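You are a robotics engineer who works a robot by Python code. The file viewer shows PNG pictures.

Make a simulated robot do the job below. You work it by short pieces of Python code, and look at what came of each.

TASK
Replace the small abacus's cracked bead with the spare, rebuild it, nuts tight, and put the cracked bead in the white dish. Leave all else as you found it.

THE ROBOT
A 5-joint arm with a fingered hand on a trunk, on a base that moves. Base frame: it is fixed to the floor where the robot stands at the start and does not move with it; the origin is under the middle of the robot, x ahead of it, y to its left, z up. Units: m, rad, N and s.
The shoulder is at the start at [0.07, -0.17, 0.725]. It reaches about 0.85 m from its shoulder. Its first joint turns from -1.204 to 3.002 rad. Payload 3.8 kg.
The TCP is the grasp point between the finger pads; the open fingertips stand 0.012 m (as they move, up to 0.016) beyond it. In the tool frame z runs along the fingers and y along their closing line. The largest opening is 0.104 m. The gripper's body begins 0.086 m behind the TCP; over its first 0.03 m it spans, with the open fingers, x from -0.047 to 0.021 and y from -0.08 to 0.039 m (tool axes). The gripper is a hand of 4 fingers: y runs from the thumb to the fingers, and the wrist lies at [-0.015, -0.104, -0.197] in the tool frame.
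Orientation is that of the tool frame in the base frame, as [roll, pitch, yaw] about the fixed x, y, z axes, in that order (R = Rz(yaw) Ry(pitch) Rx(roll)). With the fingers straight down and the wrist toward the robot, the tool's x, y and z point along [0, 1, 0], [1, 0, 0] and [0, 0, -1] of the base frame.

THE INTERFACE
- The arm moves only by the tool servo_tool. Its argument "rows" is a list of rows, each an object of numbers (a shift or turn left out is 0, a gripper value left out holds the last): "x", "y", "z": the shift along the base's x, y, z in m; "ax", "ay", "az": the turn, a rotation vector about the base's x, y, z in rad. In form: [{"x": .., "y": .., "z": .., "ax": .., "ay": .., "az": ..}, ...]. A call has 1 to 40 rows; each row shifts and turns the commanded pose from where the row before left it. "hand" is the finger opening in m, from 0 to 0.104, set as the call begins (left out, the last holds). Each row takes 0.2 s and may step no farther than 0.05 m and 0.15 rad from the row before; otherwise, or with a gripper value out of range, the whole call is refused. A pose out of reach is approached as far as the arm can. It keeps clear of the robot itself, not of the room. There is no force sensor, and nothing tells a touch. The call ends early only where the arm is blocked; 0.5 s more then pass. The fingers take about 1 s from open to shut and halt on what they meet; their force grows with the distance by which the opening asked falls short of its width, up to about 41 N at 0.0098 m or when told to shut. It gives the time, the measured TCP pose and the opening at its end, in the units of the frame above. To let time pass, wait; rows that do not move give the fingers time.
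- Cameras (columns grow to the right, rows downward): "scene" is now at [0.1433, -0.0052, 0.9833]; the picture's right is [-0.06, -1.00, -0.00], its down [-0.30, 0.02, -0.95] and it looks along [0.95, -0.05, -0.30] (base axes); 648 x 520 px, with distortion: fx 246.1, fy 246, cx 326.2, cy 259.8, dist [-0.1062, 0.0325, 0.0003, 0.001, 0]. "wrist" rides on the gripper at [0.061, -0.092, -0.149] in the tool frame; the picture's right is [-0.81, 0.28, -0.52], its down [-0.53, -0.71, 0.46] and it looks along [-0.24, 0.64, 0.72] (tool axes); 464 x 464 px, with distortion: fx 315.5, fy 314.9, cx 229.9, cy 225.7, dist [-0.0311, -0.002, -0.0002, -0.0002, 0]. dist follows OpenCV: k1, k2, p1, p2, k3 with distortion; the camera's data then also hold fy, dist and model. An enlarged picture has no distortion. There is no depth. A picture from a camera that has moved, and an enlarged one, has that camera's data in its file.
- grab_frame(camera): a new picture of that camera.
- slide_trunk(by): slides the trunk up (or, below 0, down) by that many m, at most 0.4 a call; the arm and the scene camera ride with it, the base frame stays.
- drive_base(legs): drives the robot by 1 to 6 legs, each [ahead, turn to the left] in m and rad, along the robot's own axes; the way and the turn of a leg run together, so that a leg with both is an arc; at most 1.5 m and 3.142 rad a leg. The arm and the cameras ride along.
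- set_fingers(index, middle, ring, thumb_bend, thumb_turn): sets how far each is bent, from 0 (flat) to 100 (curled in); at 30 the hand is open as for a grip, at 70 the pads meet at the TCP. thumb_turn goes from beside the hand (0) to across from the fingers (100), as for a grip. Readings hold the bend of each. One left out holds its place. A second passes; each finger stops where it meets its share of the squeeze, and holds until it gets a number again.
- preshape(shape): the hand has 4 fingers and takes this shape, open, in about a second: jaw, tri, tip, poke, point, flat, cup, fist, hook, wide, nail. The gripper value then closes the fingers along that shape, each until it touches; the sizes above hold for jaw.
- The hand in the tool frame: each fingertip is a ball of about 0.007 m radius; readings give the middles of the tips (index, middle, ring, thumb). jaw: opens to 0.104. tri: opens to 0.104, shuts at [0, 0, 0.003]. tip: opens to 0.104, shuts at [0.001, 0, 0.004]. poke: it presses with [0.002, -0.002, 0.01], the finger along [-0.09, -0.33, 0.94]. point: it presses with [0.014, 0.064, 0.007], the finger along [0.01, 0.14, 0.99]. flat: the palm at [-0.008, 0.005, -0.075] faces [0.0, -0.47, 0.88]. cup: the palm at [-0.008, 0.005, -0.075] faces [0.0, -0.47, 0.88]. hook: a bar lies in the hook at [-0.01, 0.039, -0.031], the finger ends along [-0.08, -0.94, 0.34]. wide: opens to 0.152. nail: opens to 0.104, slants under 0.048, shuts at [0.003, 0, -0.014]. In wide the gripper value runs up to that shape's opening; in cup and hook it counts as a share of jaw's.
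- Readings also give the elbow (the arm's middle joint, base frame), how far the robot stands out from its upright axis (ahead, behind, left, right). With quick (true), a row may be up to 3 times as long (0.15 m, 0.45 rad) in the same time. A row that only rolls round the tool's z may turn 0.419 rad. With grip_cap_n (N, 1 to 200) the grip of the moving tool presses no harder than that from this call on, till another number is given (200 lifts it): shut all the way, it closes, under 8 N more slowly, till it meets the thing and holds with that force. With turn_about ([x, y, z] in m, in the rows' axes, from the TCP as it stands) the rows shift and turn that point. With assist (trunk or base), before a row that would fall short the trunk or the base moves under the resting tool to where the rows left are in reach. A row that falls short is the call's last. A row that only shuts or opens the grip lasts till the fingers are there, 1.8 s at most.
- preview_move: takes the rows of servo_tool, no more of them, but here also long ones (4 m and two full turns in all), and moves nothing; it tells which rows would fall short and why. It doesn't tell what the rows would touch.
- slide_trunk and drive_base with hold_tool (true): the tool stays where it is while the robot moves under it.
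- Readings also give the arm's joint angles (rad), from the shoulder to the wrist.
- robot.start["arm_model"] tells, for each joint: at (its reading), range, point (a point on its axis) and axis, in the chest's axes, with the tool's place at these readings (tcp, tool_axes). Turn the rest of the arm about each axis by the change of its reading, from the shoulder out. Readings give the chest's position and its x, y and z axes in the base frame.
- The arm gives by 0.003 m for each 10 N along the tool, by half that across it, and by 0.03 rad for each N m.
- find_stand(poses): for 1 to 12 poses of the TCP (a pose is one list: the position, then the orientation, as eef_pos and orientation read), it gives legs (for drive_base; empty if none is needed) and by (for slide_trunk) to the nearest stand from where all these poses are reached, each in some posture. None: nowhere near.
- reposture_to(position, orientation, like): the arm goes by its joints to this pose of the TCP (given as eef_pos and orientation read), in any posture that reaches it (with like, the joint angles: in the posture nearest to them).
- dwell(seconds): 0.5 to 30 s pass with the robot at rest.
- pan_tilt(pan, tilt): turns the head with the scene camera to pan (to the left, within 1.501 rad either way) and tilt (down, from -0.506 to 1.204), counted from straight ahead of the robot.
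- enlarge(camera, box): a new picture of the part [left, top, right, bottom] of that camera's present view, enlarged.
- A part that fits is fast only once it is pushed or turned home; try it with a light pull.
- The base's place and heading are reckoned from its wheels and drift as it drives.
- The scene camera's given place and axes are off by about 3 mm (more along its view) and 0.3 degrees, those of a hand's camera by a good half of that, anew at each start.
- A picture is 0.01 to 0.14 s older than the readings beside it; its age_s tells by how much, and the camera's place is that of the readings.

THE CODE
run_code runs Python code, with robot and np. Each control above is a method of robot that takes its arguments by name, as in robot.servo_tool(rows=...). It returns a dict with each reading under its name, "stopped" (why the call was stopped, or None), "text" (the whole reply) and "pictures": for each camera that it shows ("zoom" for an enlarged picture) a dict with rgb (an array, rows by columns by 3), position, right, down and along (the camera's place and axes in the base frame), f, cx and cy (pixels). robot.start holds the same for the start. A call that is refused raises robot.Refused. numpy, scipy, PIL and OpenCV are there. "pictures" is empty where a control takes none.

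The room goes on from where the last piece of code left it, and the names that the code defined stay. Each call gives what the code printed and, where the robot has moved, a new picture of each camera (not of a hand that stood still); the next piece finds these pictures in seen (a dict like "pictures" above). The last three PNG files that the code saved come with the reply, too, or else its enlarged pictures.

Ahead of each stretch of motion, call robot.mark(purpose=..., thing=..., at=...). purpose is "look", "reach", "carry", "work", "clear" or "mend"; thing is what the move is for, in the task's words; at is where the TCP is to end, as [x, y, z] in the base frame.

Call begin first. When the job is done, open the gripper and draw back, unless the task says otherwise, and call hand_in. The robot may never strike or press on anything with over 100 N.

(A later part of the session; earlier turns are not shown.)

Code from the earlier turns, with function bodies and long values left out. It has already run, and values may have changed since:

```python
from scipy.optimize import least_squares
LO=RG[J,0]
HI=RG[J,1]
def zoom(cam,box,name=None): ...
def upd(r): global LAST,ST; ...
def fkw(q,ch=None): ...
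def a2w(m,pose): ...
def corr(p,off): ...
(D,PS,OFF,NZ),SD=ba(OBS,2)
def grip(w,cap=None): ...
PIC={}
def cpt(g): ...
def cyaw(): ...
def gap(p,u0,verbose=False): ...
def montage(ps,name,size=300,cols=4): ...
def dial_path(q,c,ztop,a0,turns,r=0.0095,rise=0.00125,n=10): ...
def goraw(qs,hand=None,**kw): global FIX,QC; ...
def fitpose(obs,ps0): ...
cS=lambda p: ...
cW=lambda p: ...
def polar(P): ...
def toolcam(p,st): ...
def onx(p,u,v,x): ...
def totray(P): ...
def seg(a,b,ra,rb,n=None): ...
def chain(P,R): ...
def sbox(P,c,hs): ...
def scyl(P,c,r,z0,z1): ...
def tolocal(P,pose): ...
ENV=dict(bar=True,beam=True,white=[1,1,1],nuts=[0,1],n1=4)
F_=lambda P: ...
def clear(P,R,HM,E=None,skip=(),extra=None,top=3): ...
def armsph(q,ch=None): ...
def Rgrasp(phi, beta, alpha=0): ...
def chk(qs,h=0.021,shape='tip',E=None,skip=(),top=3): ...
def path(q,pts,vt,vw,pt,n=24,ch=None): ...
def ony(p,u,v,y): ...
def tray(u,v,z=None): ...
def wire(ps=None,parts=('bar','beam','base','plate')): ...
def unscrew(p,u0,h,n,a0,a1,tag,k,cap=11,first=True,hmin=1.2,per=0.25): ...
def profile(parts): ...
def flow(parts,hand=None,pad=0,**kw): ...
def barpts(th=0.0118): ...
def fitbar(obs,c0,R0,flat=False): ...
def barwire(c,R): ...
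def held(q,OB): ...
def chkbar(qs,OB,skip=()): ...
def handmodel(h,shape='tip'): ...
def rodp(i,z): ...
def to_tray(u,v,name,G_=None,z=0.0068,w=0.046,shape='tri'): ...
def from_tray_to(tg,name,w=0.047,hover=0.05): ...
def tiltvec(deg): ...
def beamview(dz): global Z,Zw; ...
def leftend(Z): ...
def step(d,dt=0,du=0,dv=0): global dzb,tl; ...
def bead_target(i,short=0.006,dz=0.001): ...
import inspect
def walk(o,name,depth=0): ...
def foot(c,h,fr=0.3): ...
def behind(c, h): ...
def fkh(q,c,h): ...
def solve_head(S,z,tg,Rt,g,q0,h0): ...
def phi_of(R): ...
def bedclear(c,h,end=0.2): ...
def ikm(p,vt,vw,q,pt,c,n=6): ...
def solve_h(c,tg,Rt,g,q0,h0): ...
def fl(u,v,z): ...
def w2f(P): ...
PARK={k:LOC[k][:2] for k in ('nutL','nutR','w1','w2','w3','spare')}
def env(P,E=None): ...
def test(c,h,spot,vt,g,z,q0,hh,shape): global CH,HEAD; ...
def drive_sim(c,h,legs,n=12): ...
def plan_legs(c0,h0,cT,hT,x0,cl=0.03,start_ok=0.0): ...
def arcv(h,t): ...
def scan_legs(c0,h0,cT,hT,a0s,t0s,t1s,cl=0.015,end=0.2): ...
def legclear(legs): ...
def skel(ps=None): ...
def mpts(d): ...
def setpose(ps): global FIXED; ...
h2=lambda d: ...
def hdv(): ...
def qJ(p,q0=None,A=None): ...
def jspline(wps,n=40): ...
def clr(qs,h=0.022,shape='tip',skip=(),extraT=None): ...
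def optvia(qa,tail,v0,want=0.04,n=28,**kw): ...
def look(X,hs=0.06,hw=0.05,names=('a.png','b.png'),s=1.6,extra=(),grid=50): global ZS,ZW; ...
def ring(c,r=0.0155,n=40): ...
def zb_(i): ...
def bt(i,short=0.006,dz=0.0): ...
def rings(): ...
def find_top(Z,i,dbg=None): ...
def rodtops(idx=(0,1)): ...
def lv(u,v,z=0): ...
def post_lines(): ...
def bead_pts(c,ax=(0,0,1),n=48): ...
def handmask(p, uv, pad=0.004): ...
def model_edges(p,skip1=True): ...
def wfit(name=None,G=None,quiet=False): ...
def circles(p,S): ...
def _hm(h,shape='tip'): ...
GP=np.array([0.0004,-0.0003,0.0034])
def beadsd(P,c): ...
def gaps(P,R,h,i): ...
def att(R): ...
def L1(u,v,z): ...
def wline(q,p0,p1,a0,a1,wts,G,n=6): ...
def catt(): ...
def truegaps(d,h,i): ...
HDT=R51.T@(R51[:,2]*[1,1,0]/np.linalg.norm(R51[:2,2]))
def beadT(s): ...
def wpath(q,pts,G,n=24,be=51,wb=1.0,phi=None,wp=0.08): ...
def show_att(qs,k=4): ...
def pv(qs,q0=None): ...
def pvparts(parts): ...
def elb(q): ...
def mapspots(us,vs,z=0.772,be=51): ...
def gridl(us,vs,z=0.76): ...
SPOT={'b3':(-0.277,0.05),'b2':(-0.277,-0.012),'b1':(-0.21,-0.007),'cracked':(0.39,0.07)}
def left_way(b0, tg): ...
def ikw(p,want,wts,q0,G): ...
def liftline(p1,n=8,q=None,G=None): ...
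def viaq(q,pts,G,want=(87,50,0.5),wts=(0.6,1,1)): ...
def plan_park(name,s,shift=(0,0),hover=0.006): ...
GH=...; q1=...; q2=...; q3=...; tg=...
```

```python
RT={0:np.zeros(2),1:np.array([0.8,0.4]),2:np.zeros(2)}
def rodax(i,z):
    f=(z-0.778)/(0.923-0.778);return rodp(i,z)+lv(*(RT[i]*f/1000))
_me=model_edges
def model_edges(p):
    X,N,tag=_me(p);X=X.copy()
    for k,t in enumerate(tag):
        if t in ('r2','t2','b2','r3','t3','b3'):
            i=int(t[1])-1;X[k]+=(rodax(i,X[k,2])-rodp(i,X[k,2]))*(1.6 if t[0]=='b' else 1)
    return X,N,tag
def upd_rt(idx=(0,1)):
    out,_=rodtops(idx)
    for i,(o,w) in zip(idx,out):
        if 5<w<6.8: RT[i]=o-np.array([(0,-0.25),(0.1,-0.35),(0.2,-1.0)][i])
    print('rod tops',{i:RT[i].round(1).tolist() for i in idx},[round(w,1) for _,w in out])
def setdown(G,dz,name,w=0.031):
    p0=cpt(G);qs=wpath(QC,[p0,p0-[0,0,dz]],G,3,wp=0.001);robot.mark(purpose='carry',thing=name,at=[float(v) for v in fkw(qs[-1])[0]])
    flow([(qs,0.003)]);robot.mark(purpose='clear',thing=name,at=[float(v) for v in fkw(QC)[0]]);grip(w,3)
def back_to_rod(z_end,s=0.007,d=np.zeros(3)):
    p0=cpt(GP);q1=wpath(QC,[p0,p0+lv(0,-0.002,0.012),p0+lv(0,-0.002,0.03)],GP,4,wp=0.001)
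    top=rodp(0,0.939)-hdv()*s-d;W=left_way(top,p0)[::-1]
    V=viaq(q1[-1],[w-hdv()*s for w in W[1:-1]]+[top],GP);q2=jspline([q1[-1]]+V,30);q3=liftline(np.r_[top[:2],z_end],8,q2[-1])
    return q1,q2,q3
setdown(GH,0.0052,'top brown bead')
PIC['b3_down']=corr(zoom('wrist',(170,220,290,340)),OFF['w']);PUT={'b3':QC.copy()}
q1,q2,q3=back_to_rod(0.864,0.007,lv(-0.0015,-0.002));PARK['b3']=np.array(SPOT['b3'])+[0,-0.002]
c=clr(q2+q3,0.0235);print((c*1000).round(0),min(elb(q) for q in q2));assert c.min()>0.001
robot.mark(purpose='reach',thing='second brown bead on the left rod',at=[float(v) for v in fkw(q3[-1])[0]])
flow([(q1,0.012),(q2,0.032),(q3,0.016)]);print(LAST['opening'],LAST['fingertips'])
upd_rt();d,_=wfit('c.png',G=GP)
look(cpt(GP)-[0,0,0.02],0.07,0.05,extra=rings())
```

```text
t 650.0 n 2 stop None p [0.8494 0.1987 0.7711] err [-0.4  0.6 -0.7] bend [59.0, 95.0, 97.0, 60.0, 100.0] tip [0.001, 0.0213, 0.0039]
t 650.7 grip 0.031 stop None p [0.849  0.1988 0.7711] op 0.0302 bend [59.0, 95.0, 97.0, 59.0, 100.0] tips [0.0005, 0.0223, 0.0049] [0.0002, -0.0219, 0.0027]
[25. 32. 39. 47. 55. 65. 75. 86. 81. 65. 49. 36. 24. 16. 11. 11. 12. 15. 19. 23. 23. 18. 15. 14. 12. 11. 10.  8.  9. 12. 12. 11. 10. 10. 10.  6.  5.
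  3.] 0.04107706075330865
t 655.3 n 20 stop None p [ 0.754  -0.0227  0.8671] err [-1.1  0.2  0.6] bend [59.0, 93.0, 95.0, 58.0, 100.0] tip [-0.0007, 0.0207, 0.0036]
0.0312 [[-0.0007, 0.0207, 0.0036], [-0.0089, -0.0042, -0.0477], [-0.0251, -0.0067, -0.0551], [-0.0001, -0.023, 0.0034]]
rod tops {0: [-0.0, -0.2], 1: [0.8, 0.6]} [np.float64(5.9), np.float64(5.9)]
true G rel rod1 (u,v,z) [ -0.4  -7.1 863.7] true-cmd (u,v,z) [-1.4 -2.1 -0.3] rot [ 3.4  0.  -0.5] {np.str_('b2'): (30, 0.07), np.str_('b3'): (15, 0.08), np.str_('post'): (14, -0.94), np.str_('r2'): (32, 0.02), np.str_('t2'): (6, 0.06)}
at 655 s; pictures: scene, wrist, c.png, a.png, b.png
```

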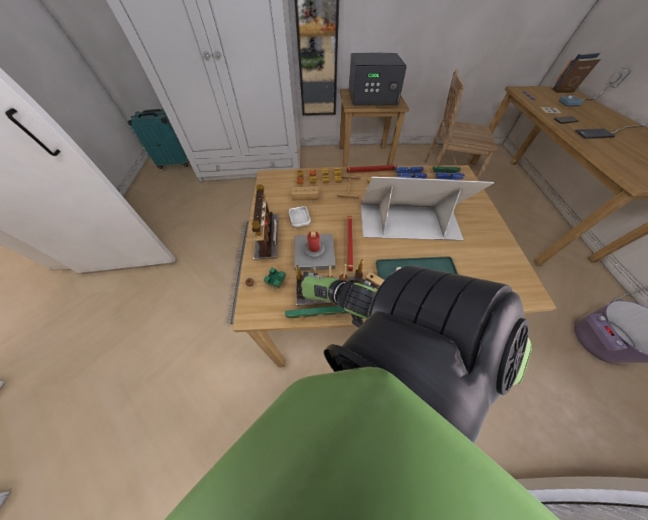

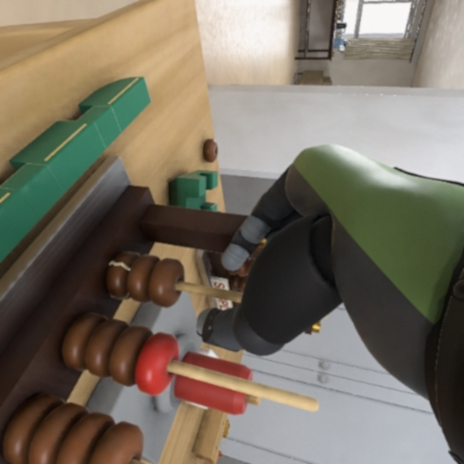

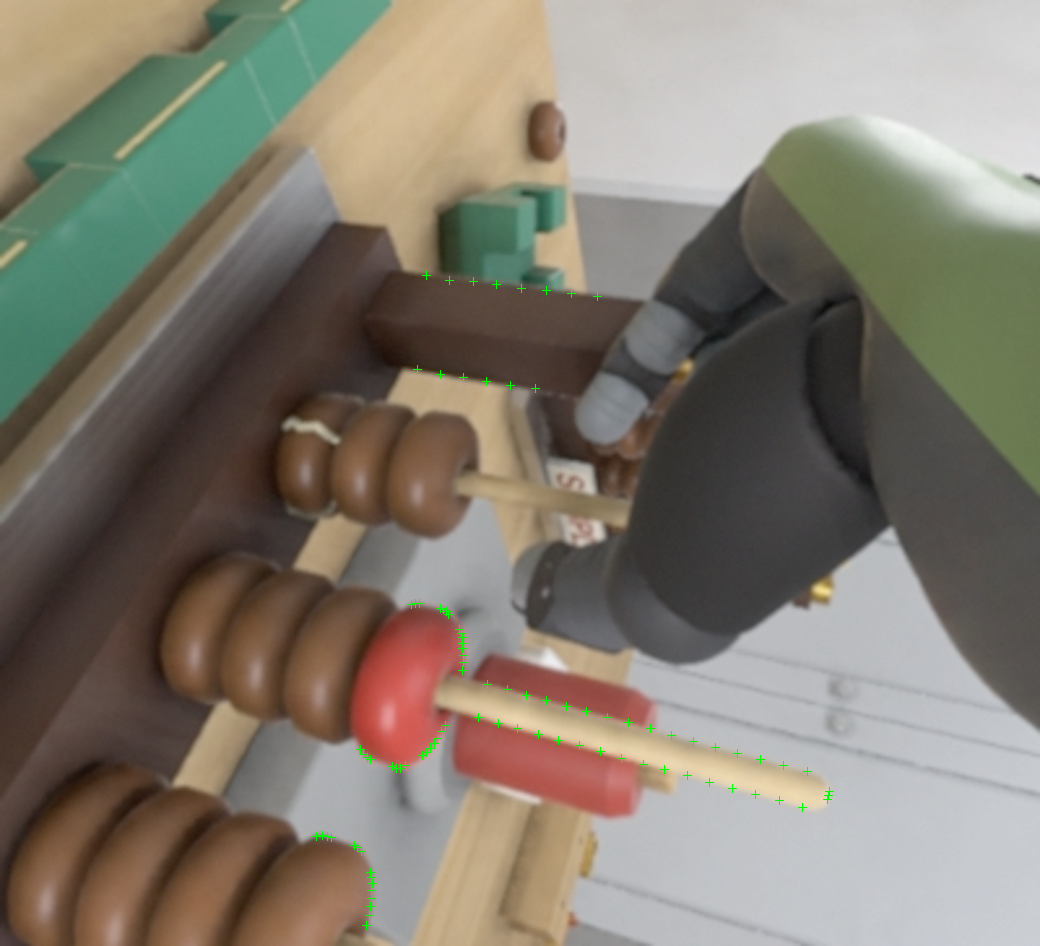

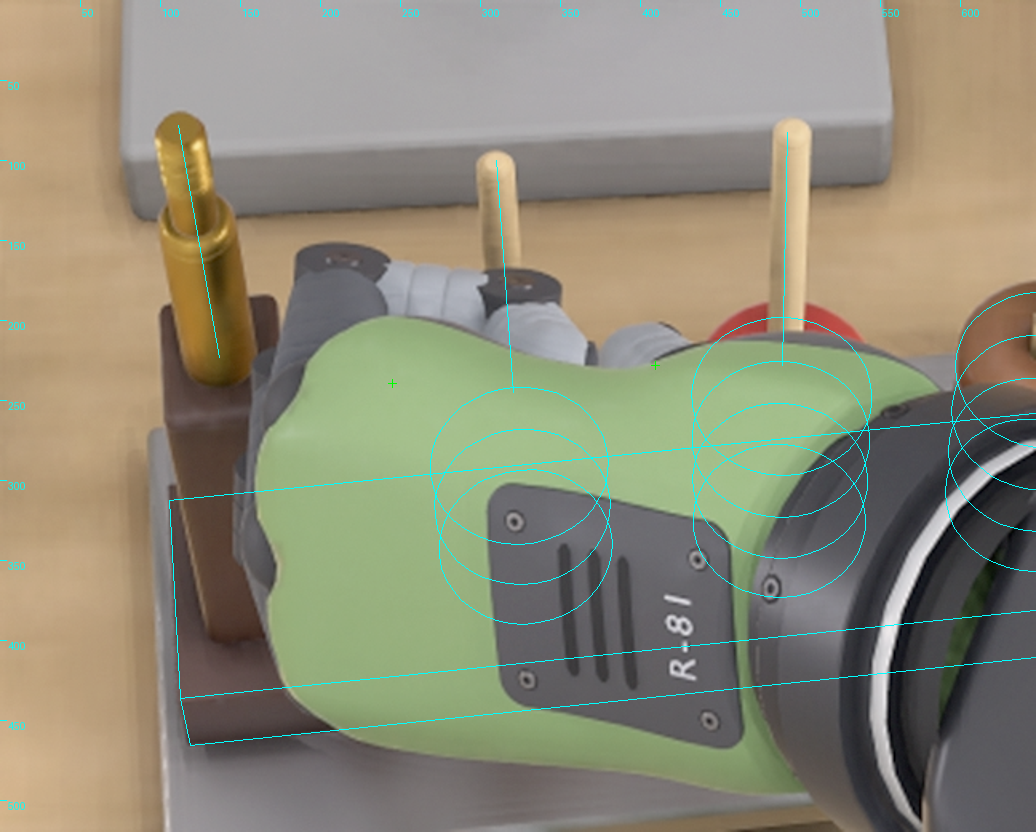

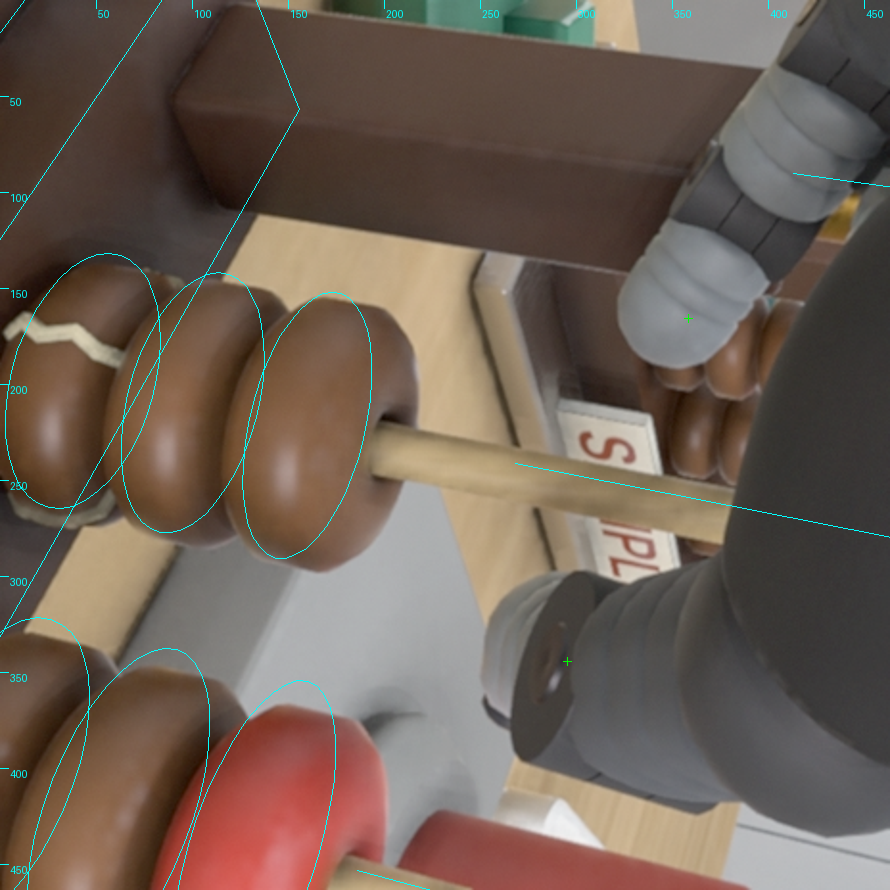

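```python
src=inspect.getsource(_me).replace('w=0.0092','w=0.0088').replace('def model_edges','def _me');exec(src)
d,_=wfit(G=GP)
def take(i,name,d,s=0.0072,u=-0.5):
    tgt=L1(u,-s*1000,zb_(i)*1000);p0=cpt(GP)
    qa=liftline(np.r_[(tgt-d-hdv()*0.0015)[:2],tgt[2]-d[2]+0.006],6);qb=liftline(tgt-d,2,qa[-1])
    P,R=fkw(qb[-1]);print(att(R).round(1),{k:float(v) for k,v in gaps(P+d,R,0.0222,i).items()})
    robot.mark(purpose='reach',thing=name,at=[float(v) for v in P]);flow([(qa,0.009),(qb,0.003)])
    upd_rt();return wfit(G=GP)[0]
d=take(2,'second brown bead on the left rod',d)
look(cpt(GP),0.05,0.04,extra=rings())
```

```text
true G rel rod1 (u,v,z) [ -0.2  -8.2 863.9] true-cmd (u,v,z) [-1.2 -3.2 -0.1] rot [ 5.3  0.1 11.2] {np.str_('b2'): (29, 0.13), np.str_('b3'): (15, 0.07), np.str_('post'): (6, 0.19), np.str_('r2'): (32, 0.02), np.str_('t2'): (6, -0.02)}
[87.  50.9  0. ] {'i_own': 1.1, 'i_post': 3.4, 't_own': 0.3, 't_st2': 2.4}
t 657.2 n 7 stop None p [ 0.7544 -0.0232  0.8274] err [-1.7 -0.5 -0.4] bend [59.0, 93.0, 95.0, 58.0, 100.0] tip [-0.0007, 0.0207, 0.0036]
rod tops {0: [0.1, -0.0], 1: [0.7, 0.6]} [np.float64(5.9), np.float64(6.0)]
true G rel rod1 (u,v,z) [ -0.6  -3.4 823.7] true-cmd (u,v,z) [-1.4  0.6 -1.6] rot [-3.  -0.1 -0.1] {np.str_('b2'): (16, 0.07), np.str_('b3'): (5, 0.13), np.str_('post'): (3, 0.01), np.str_('r2'): (28, 0.18)}
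at 657 s; pictures: scene, wrist, a.png, b.png
```

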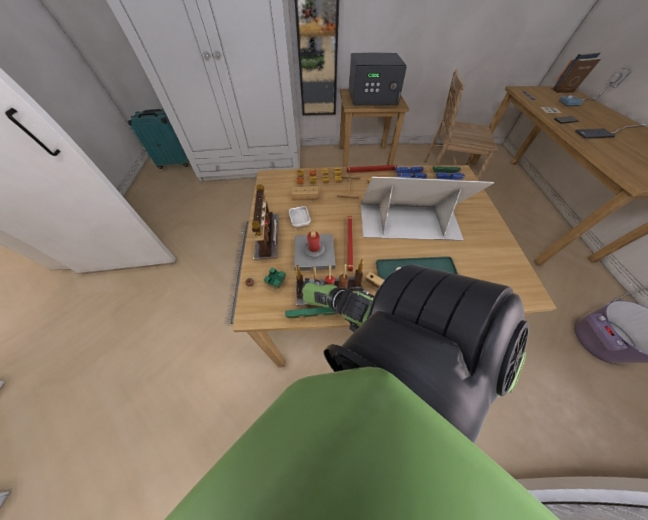

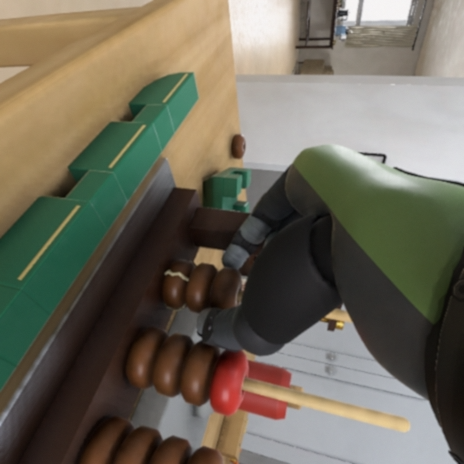

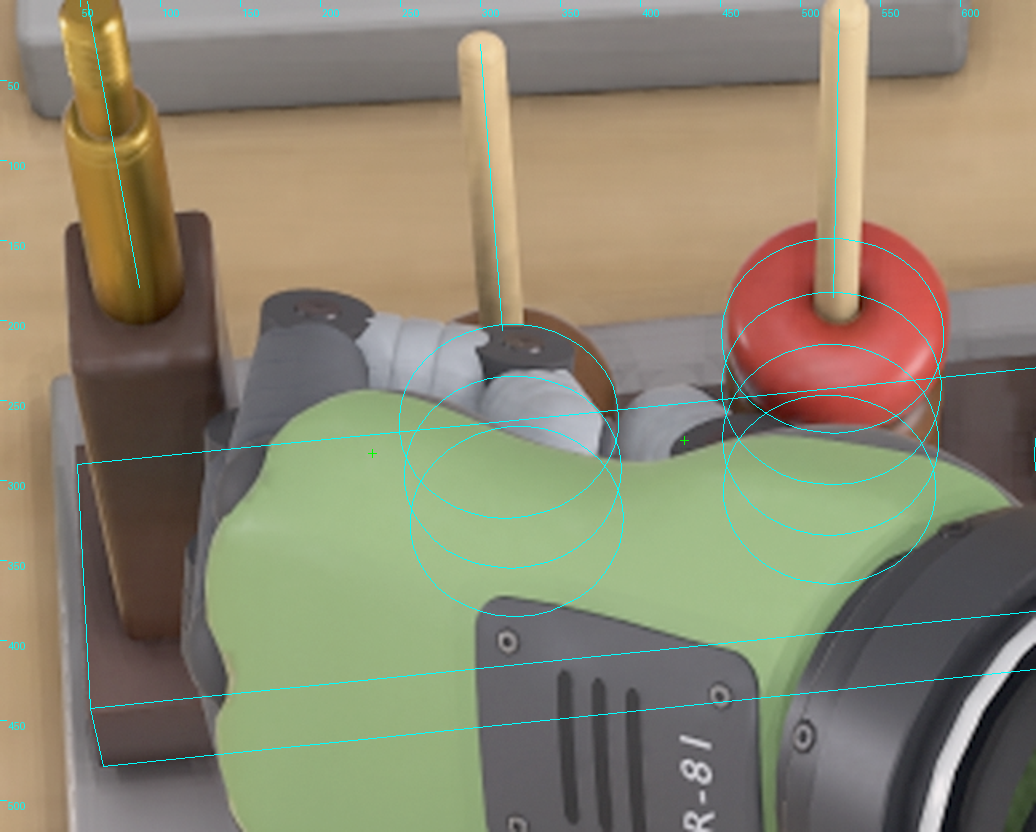

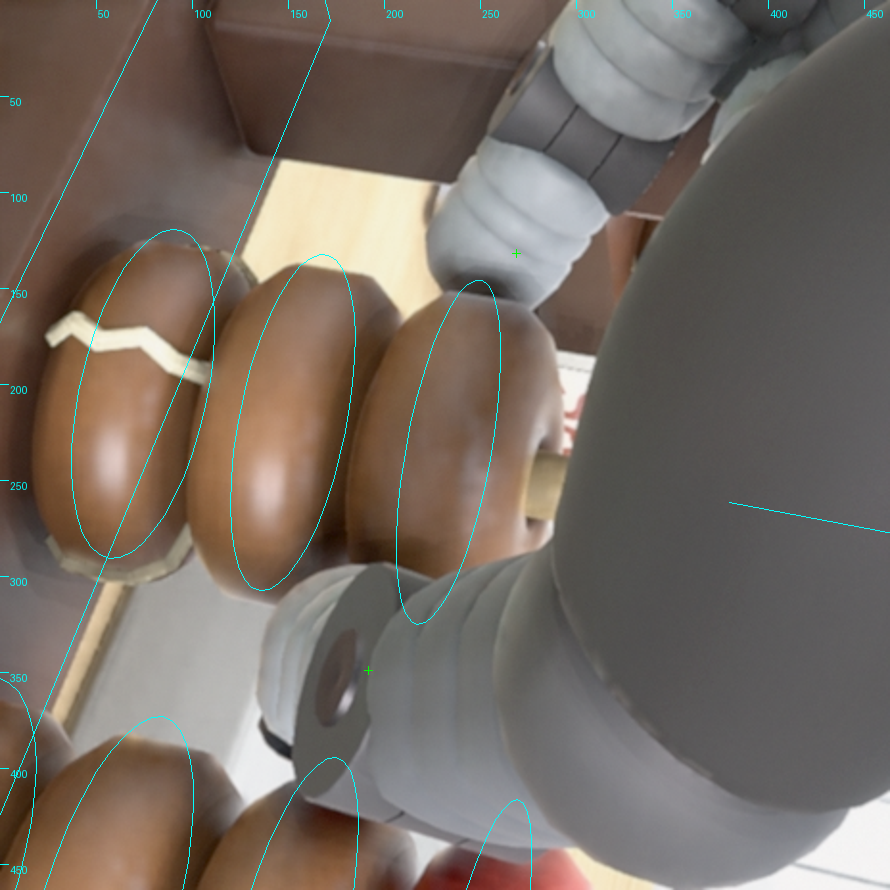

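```python
def pinch_lift(name,z=0.885,shift=(0,0)):
    p0=cpt(GP);qs=liftline(np.r_[(p0+lv(*shift))[:2],z],10)
    robot.mark(purpose='carry',thing=name,at=[float(v) for v in fkw(qs[-1])[0]])
    o=grip(0,1.5)['opening'];upd_rt();assert o>0.0255,o
    flow([(qs,0.009)]);print(LAST['opening'],LAST['fingertips']);ENV['n1']-=1
    upd_rt();return wfit(G=GP)[0]
d=pinch_lift('second brown bead');print((tolocal(cpt(GP)[None],PS[1])[0]*1000+[45.75,0,0]).round(1))
look(cpt(GP)-[0,0,0.01],0.06,0.06)
```

```text
t 658.0 grip 0 stop None p [ 0.7554 -0.0228  0.8278] op 0.0268 bend [59.0, 94.0, 96.0, 60.0, 100.0] tips [0.0001, 0.02, 0.0042] [0.0004, -0.0216, 0.0037]
rod tops {0: [-3.0, 3.3], 1: [0.7, 0.7]} [np.float64(6.0), np.float64(6.0)]
t 660.3 n 7 stop None p [ 0.7556 -0.0233  0.8856] err [-0.5 -0.5 -1.9] bend [59.0, 95.0, 97.0, 61.0, 100.0] tip [0.0001, 0.02, 0.0042]
0.0263 [[0.0001, 0.02, 0.0042], [-0.0091, -0.0028, -0.0499], [-0.0243, -0.006, -0.0577], [-0.0004, -0.0208, 0.0031]]
rod tops {0: [-2.5, 2.3], 1: [0.8, 0.5]} [np.float64(6.1), np.float64(5.9)]
true G rel rod1 (u,v,z) [ -0.3  -6.9 882.3] true-cmd (u,v,z) [-1.  -2.9 -2.7] rot [ 4.5  0.3 14.4] {np.str_('b2'): (31, 0.01), np.str_('b3'): (16, 0.06), np.str_('post'): (9, 0.01), np.str_('r2'): (32, -0.03), np.str_('r3'): (2, 0.41), np.str_('t2'): (6, 0.11)}
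[  0.7  -4.  885. ]
at 660 s; pictures: scene, wrist, a.png, b.png
```

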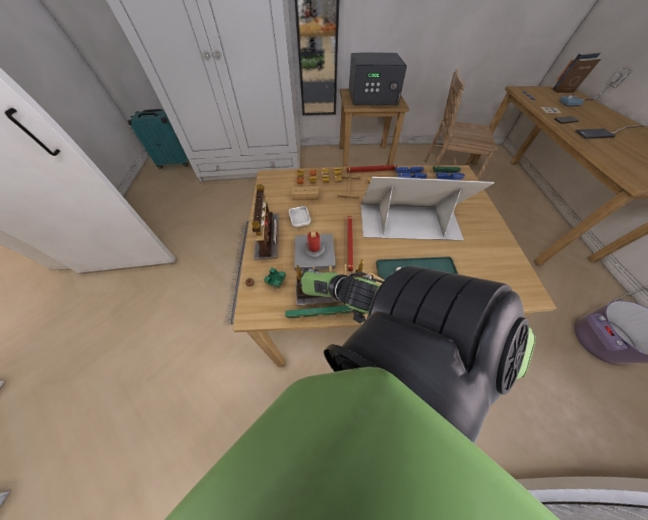

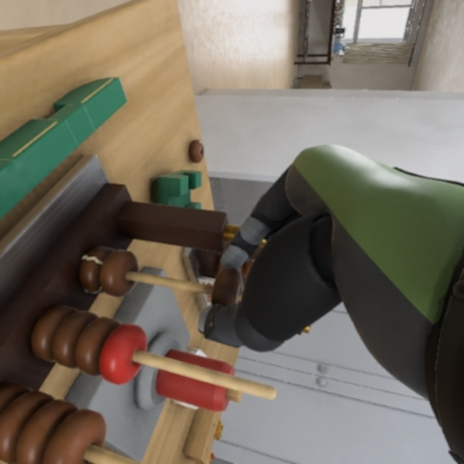

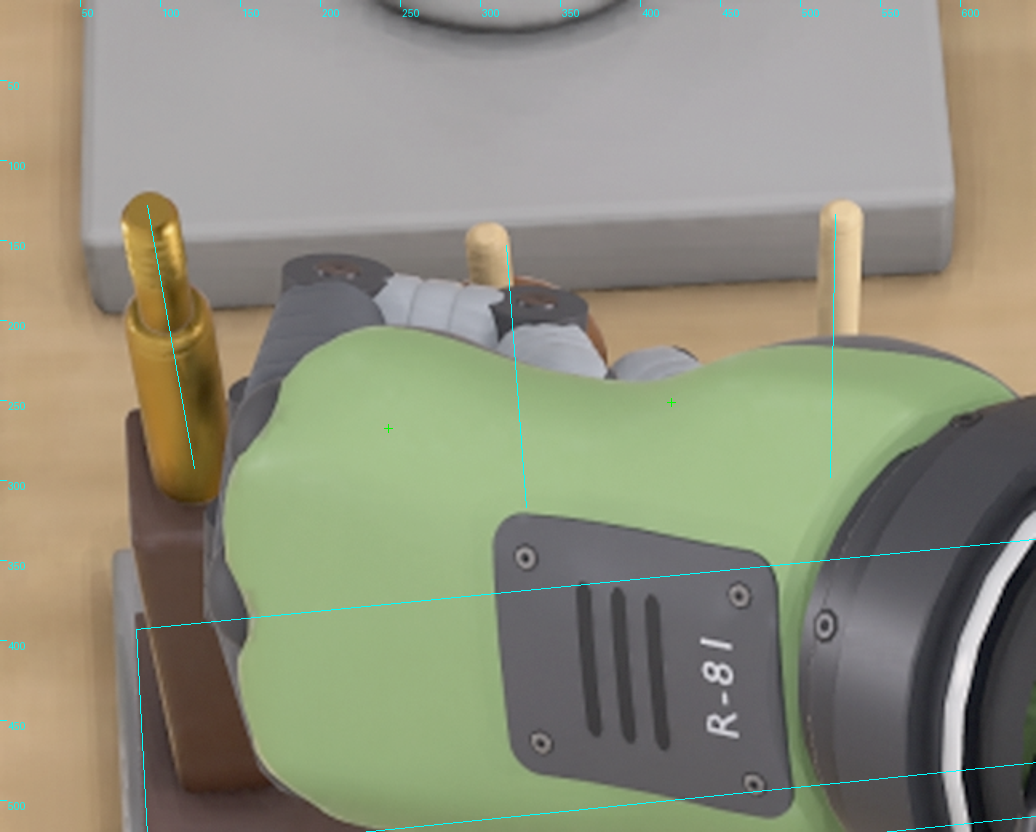

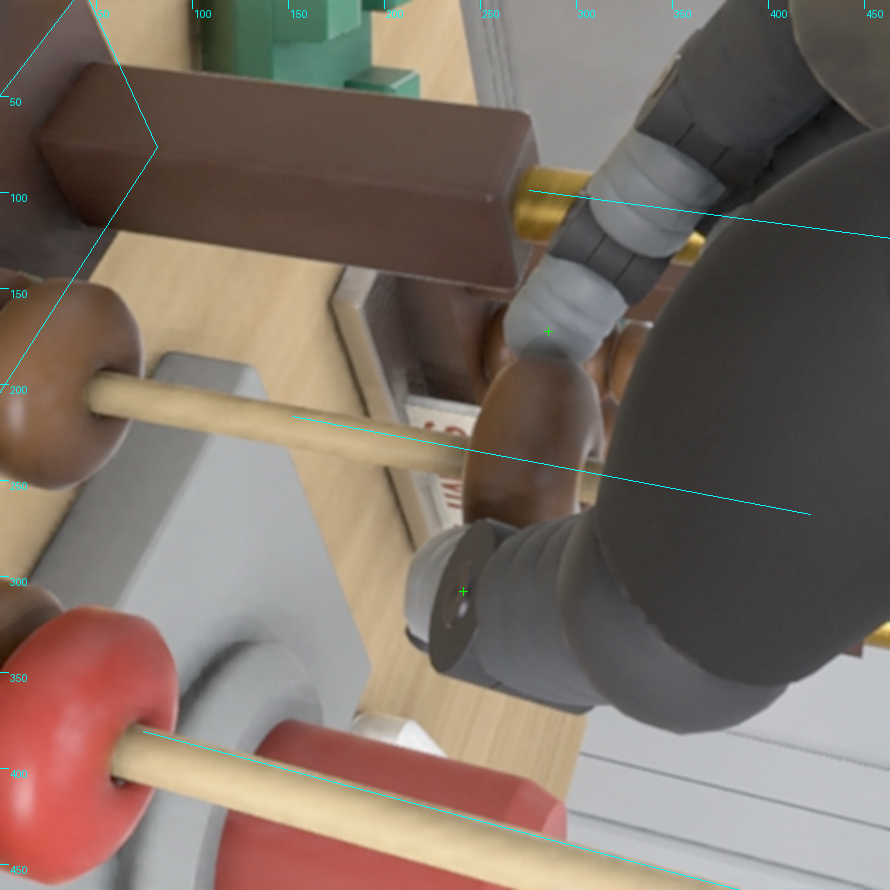

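```python
def straighten_lift(name,z=0.897):
    f=(cpt(GP)[2]-0.778)/0.145;sh=-RT[0]*f*1.2/1000;o0=LAST['opening']
    qs=liftline(np.r_[(cpt(GP)+lv(*sh))[:2],z],4);flow([(qs,0.006)]);upd_rt();print(o0,LAST['opening'],LAST['fingertips']);return LAST['opening']
o=straighten_lift('second brown bead')
look(cpt(GP),0.05,0.05)
```

```text
t 661.4 n 3 stop None p [ 0.7547 -0.0255  0.8989] err [ 0.9 -0.8 -0.6] bend [59.0, 95.0, 97.0, 62.0, 100.0] tip [0.0002, 0.0214, 0.0039]
rod tops {0: [-2.5, 2.3], 1: [0.8, 0.6]} [np.float64(9.0), np.float64(6.0)]
0.0263 0.0242 [[0.0002, 0.0214, 0.0039], [-0.0091, -0.0028, -0.0499], [-0.0243, -0.006, -0.0577], [0.0004, -0.0219, 0.0047]]
at 661 s; pictures: scene, wrist, a.png, b.png
```

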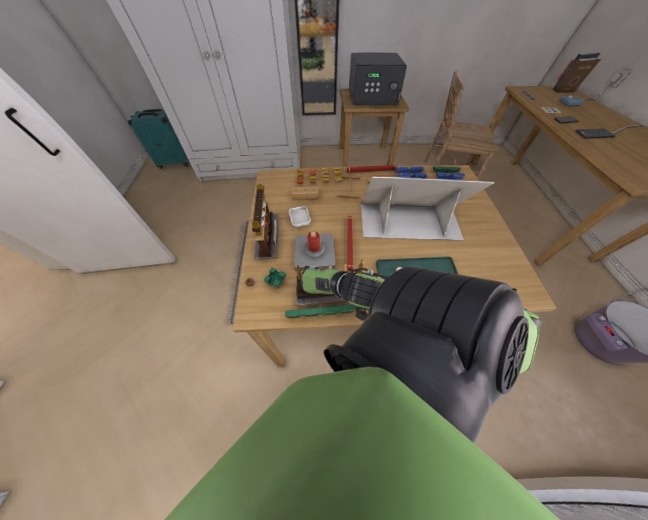

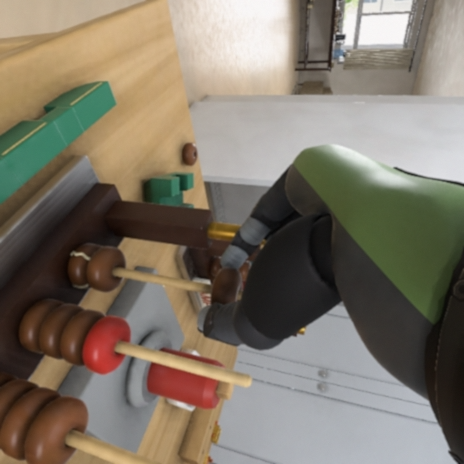

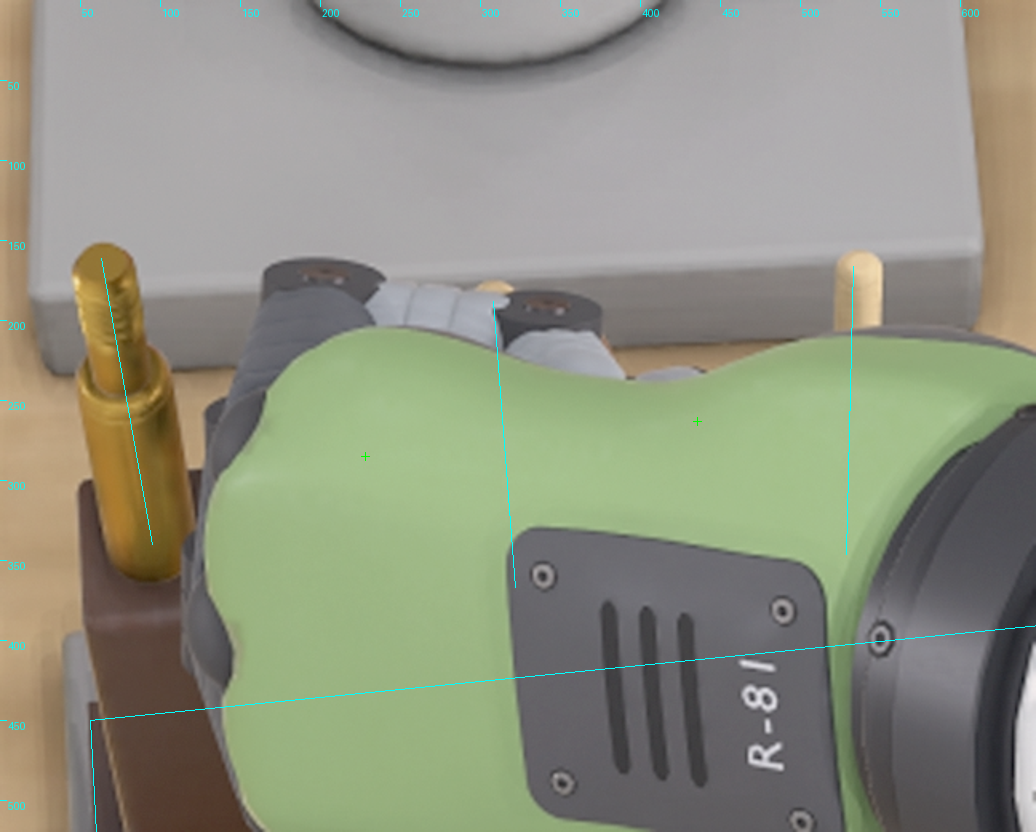

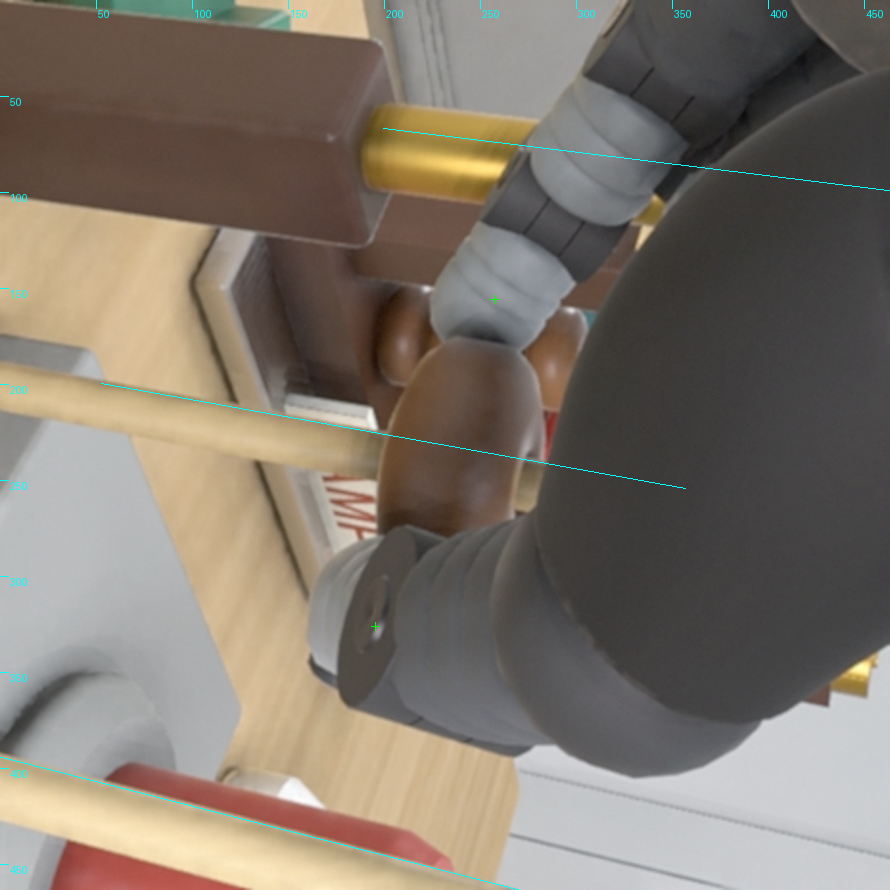

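```python
q1,q2,q3,tg,GH=plan_park('b2',0.009,(0,0))
c=clr(q2+q3,0.0215,'tip',extraT=beadT(0.009));print((c*1000).round(0));assert c.min()>0.003
robot.mark(purpose='carry',thing='second brown bead',at=[float(v) for v in fkw(q3[-1])[0]])
flow([(q1,0.01),(q2,0.025),(q3,0.01)]);print(LAST['opening'],LAST['fingertips'])
upd_rt((0,1,2))
look(tg,0.06,0.04,extra=[ring(np.r_[cpt(GH)[:2],0.76],0.0085),ring(cpt(GH))])
```

```text
[13. 11. 11. 11. 11. 12. 12. 14. 16. 16. 18. 17. 15. 13. 12. 14. 20. 31. 45. 61. 78. 92. 82. 73. 64. 57. 50. 45. 40. 31. 26. 21. 17. 12.  7.]
t 666.3 n 22 stop None p [0.7886 0.2093 0.7776] err [-0.2  0.4  0.6] bend [59.0, 95.0, 97.0, 61.0, 100.0] tip [0.0002, 0.0214, 0.0039]
0.0252 [[0.0002, 0.0214, 0.0039], [-0.0091, -0.0028, -0.0499], [-0.0243, -0.006, -0.0577], [-0.0007, -0.021, 0.0029]]
rod tops {0: [0.0, 0.4], 1: [0.8, 0.5], 2: [-0.1, 0.1]} [np.float64(5.8), np.float64(5.9), np.float64(5.5)]
at 666 s; pictures: scene, wrist, a.png, b.png
```

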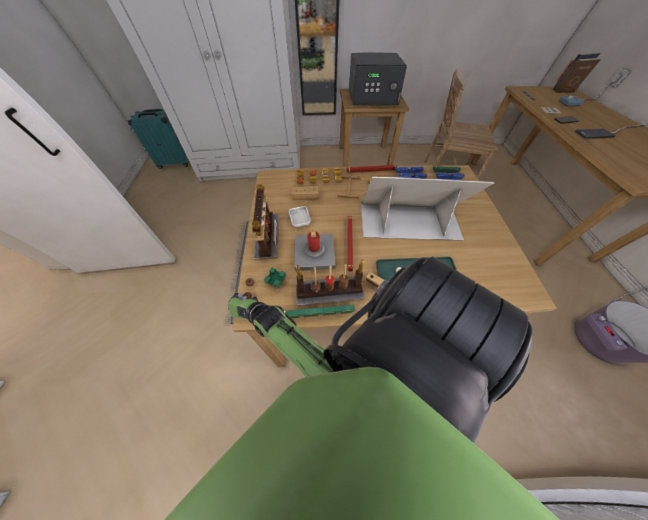

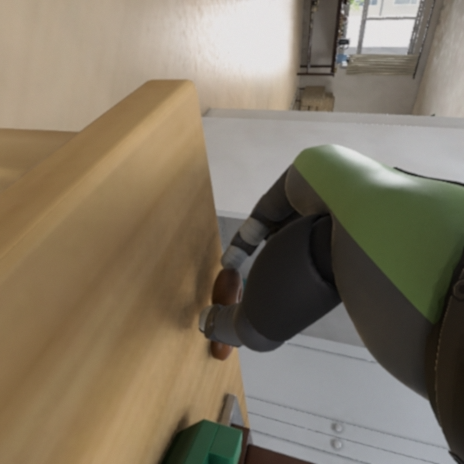

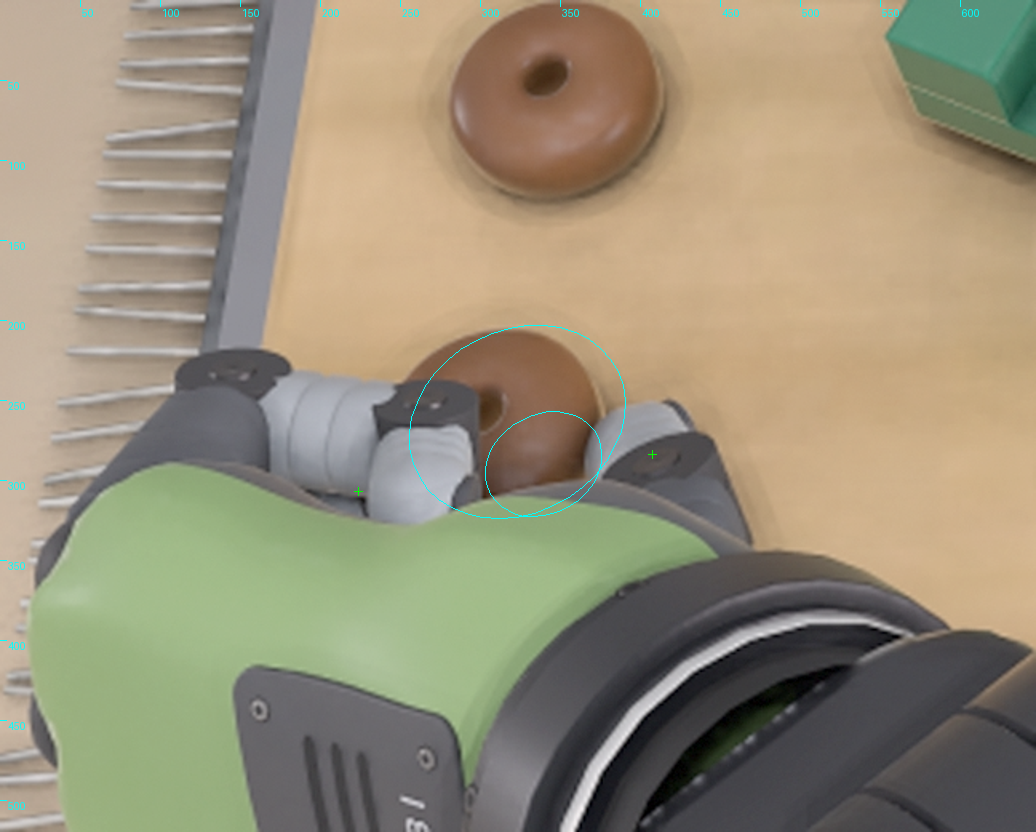

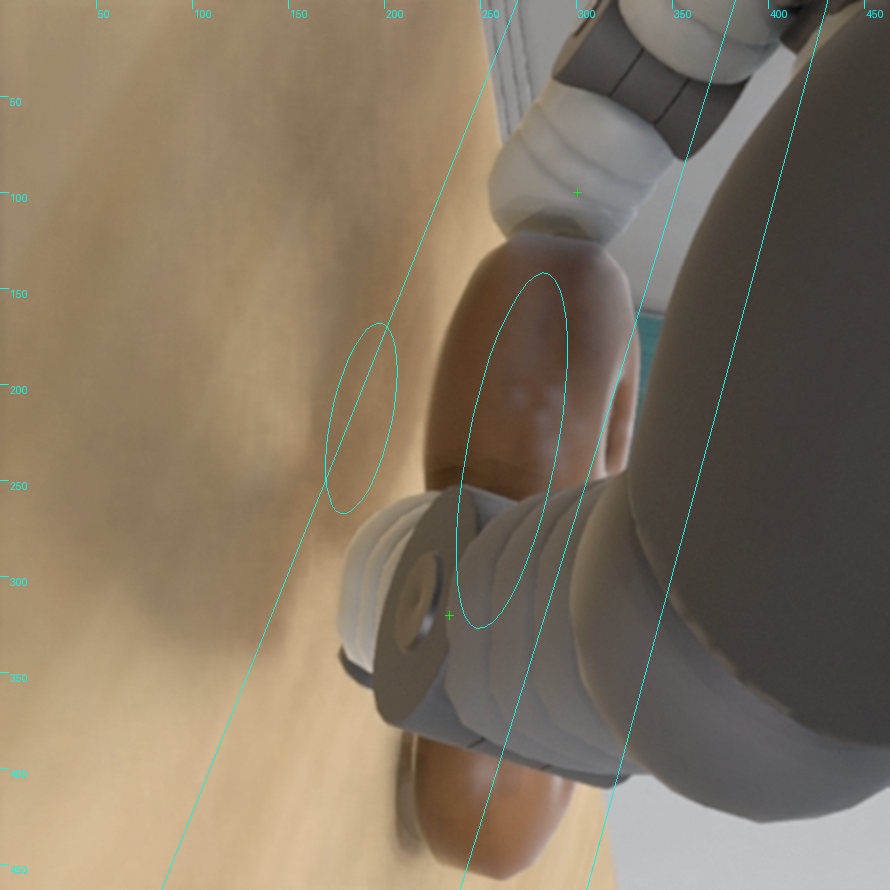

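```python
setdown(GH,0.0066,'second brown bead',0.032);PUT['b2']=QC.copy()
def goto_bead(i,name,uvz,legs=None):
    tgt=L1(uvz[0],uvz[1],zb_(i)*1000+uvz[2]);up0=tgt-hdv()*0.002
    q1,q2,q3=legs(0.864,0.0,rodp(0,up0[2])-up0)
    qa=liftline(np.r_[up0[:2],tgt[2]+0.006],6,q3[-1]);qb=liftline(tgt,2,qa[-1])
    c=clr(q2+q3,0.0235);print((c*1000).round(0),min(elb(q) for q in q2));assert c.min()>0.0005
    robot.mark(purpose='reach',thing=name,at=[float(v) for v in fkw(qb[-1])[0]])
    flow([(q1,0.012),(q2,0.032),(q3,0.016),(qa,0.009),(qb,0.003)]);print(LAST['opening'],LAST['fingertips'],catt())
    upd_rt();wfit(G=GP);look(cpt(GP),0.05,0.04,extra=rings())
PARK['b2']=np.array(SPOT['b2'])+[-0.002,-0.002]
goto_bead(1,'third brown bead on the left rod',(1.2,-2.8,1.2),back_to_rod)
```

```text
t 667.9 n 3 stop None p [0.7891 0.2088 0.7709] err [ 0.3 -0.1  0.5] bend [59.0, 95.0, 97.0, 59.0, 100.0] tip [0.0002, 0.0214, 0.0039]
t 668.8 grip 0.032 stop None p [0.7891 0.2086 0.7709] op 0.0311 bend [57.0, 94.0, 96.0, 58.0, 100.0] tips [-0.0005, 0.0236, 0.0036] [-0.0003, -0.0226, 0.0034]
[22. 30. 40. 51. 60. 70. 81. 93. 79. 62. 47. 33. 22. 16. 14. 16. 18. 21. 24. 27. 26. 23. 21. 19. 18. 15. 12.  8.  8. 12. 12. 10. 10. 10. 10.  6.  5.
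  3.] 0.024255052345587905
t 674.8 n 28 stop None p [ 0.7564 -0.0244  0.8146] err [-0.9 -1.1  0.8] bend [58.0, 93.0, 95.0, 57.0, 100.0] tip [0.0002, 0.0224, 0.004]
0.0319 [[0.0002, 0.0224, 0.004], [-0.0091, -0.0043, -0.0482], [-0.0253, -0.0065, -0.0557], [0.0005, -0.0242, 0.0023]] [86.5076 51.0107 -0.0004]
rod tops {0: [0.0, 0.3], 1: [3.9, 2.1]} [np.float64(6.0), np.float64(5.8)]
true G rel rod1 (u,v,z) [  0.6  -2.1 809.7] true-cmd (u,v,z) [-0.6  0.7 -1.6] rot [-1.3 -0.1 -0.1] {np.str_('b2'): (16, 0.04), np.str_('b3'): (3, -0.1), np.str_('post'): (1, -0.26), np.str_('r2'): (23, 0.18)}
at 675 s; pictures: scene, wrist, a.png, b.png
```

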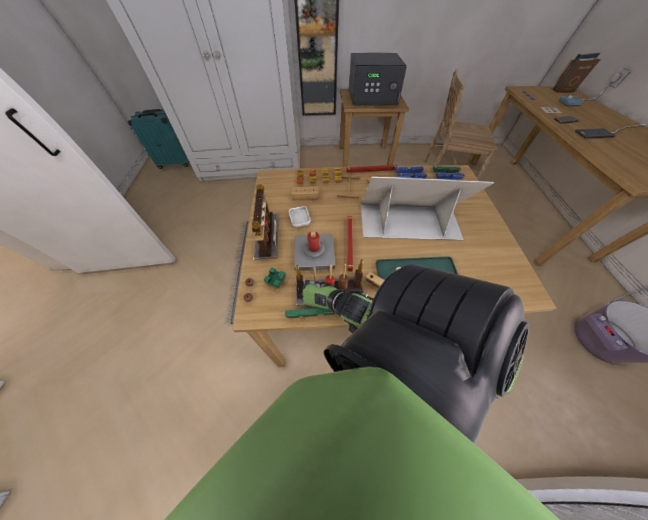

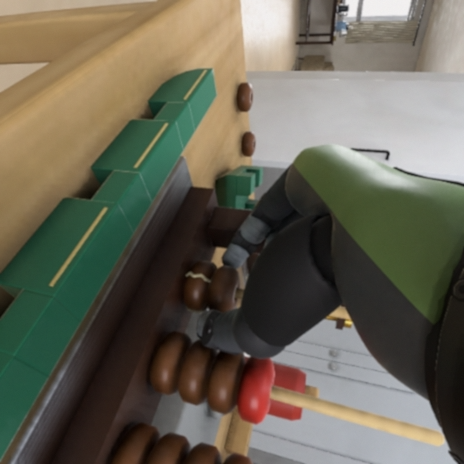

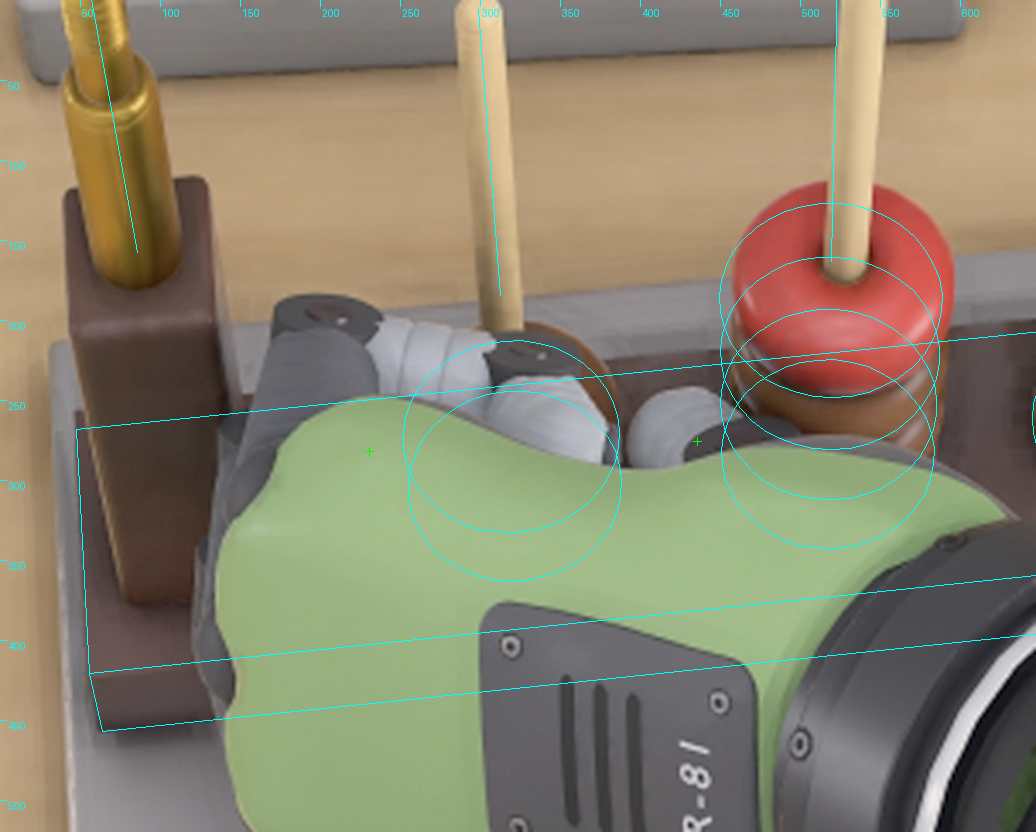

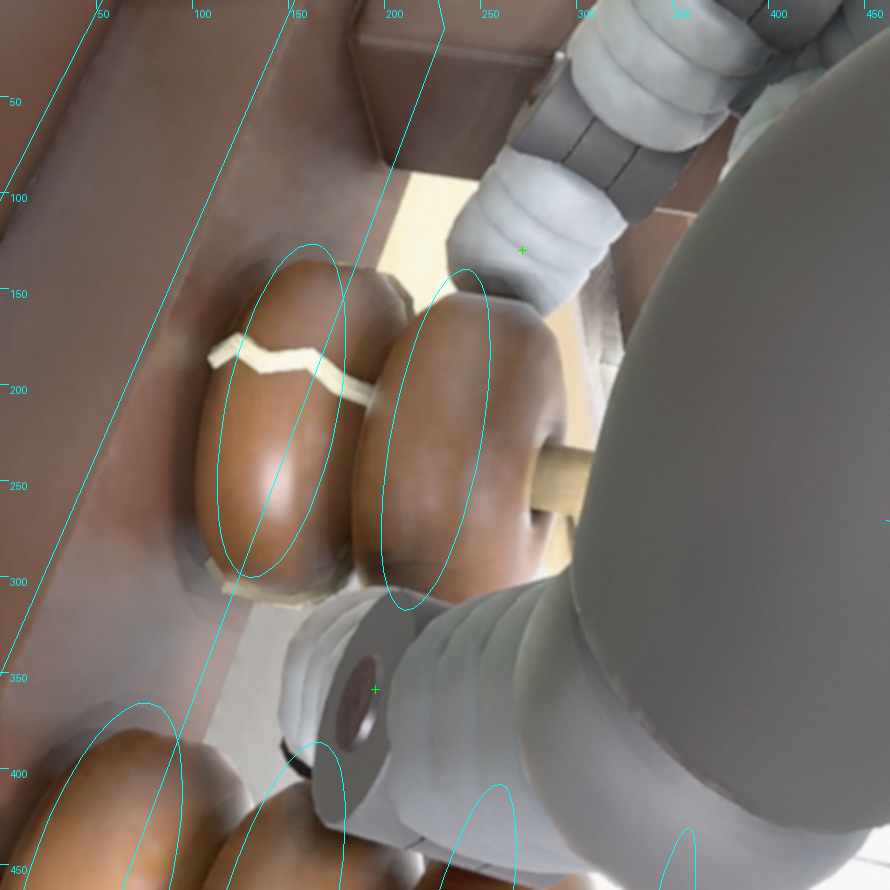

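```python
d=pinch_lift('third brown bead',0.882,(-0.0003,-0.0005));print((tolocal(cpt(GP)[None],PS[1])[0]*1000+[45.75,0,0]).round(1))
look(cpt(GP)-[0,0,0.01],0.06,0.06)
```

```text
t 675.7 grip 0 stop None p [ 0.7572 -0.0231  0.8146] op 0.0257 bend [60.0, 94.0, 96.0, 59.0, 100.0] tips [0.0005, 0.0185, 0.0042] [0.0006, -0.0234, 0.0029]
rod tops {0: [1.2, 4.1], 1: [3.8, 2.1]} [np.float64(5.8), np.float64(5.9)]
t 678.0 n 9 stop None p [ 0.7563 -0.0228  0.8838] err [-0.5  0.3 -0.7] bend [60.0, 95.0, 96.0, 59.0, 100.0] tip [0.0005, 0.0185, 0.0042]
0.0256 [[0.0005, 0.0185, 0.0042], [-0.0093, -0.0042, -0.05], [-0.0249, -0.0067, -0.0577], [0.0006, -0.0234, 0.0029]]
rod tops {0: [0.9, 1.3], 1: [3.9, 2.1]} [np.float64(6.0), np.float64(5.9)]
true G rel rod1 (u,v,z) [ -1.5  -4.3 881.4] true-cmd (u,v,z) [-2.4 -1.  -0.6] rot [-0.8 -0.3 -0.6] {np.str_('b2'): (30, 0.09), np.str_('b3'): (16, 0.19), np.str_('post'): (15, 1.34), np.str_('r2'): (31, -0.13), np.str_('r3'): (2, -0.31), np.str_('t2'): (6, 0.16)}
[  0.9  -3.3 882. ]
at 678 s; pictures: scene, wrist, a.png, b.png
```

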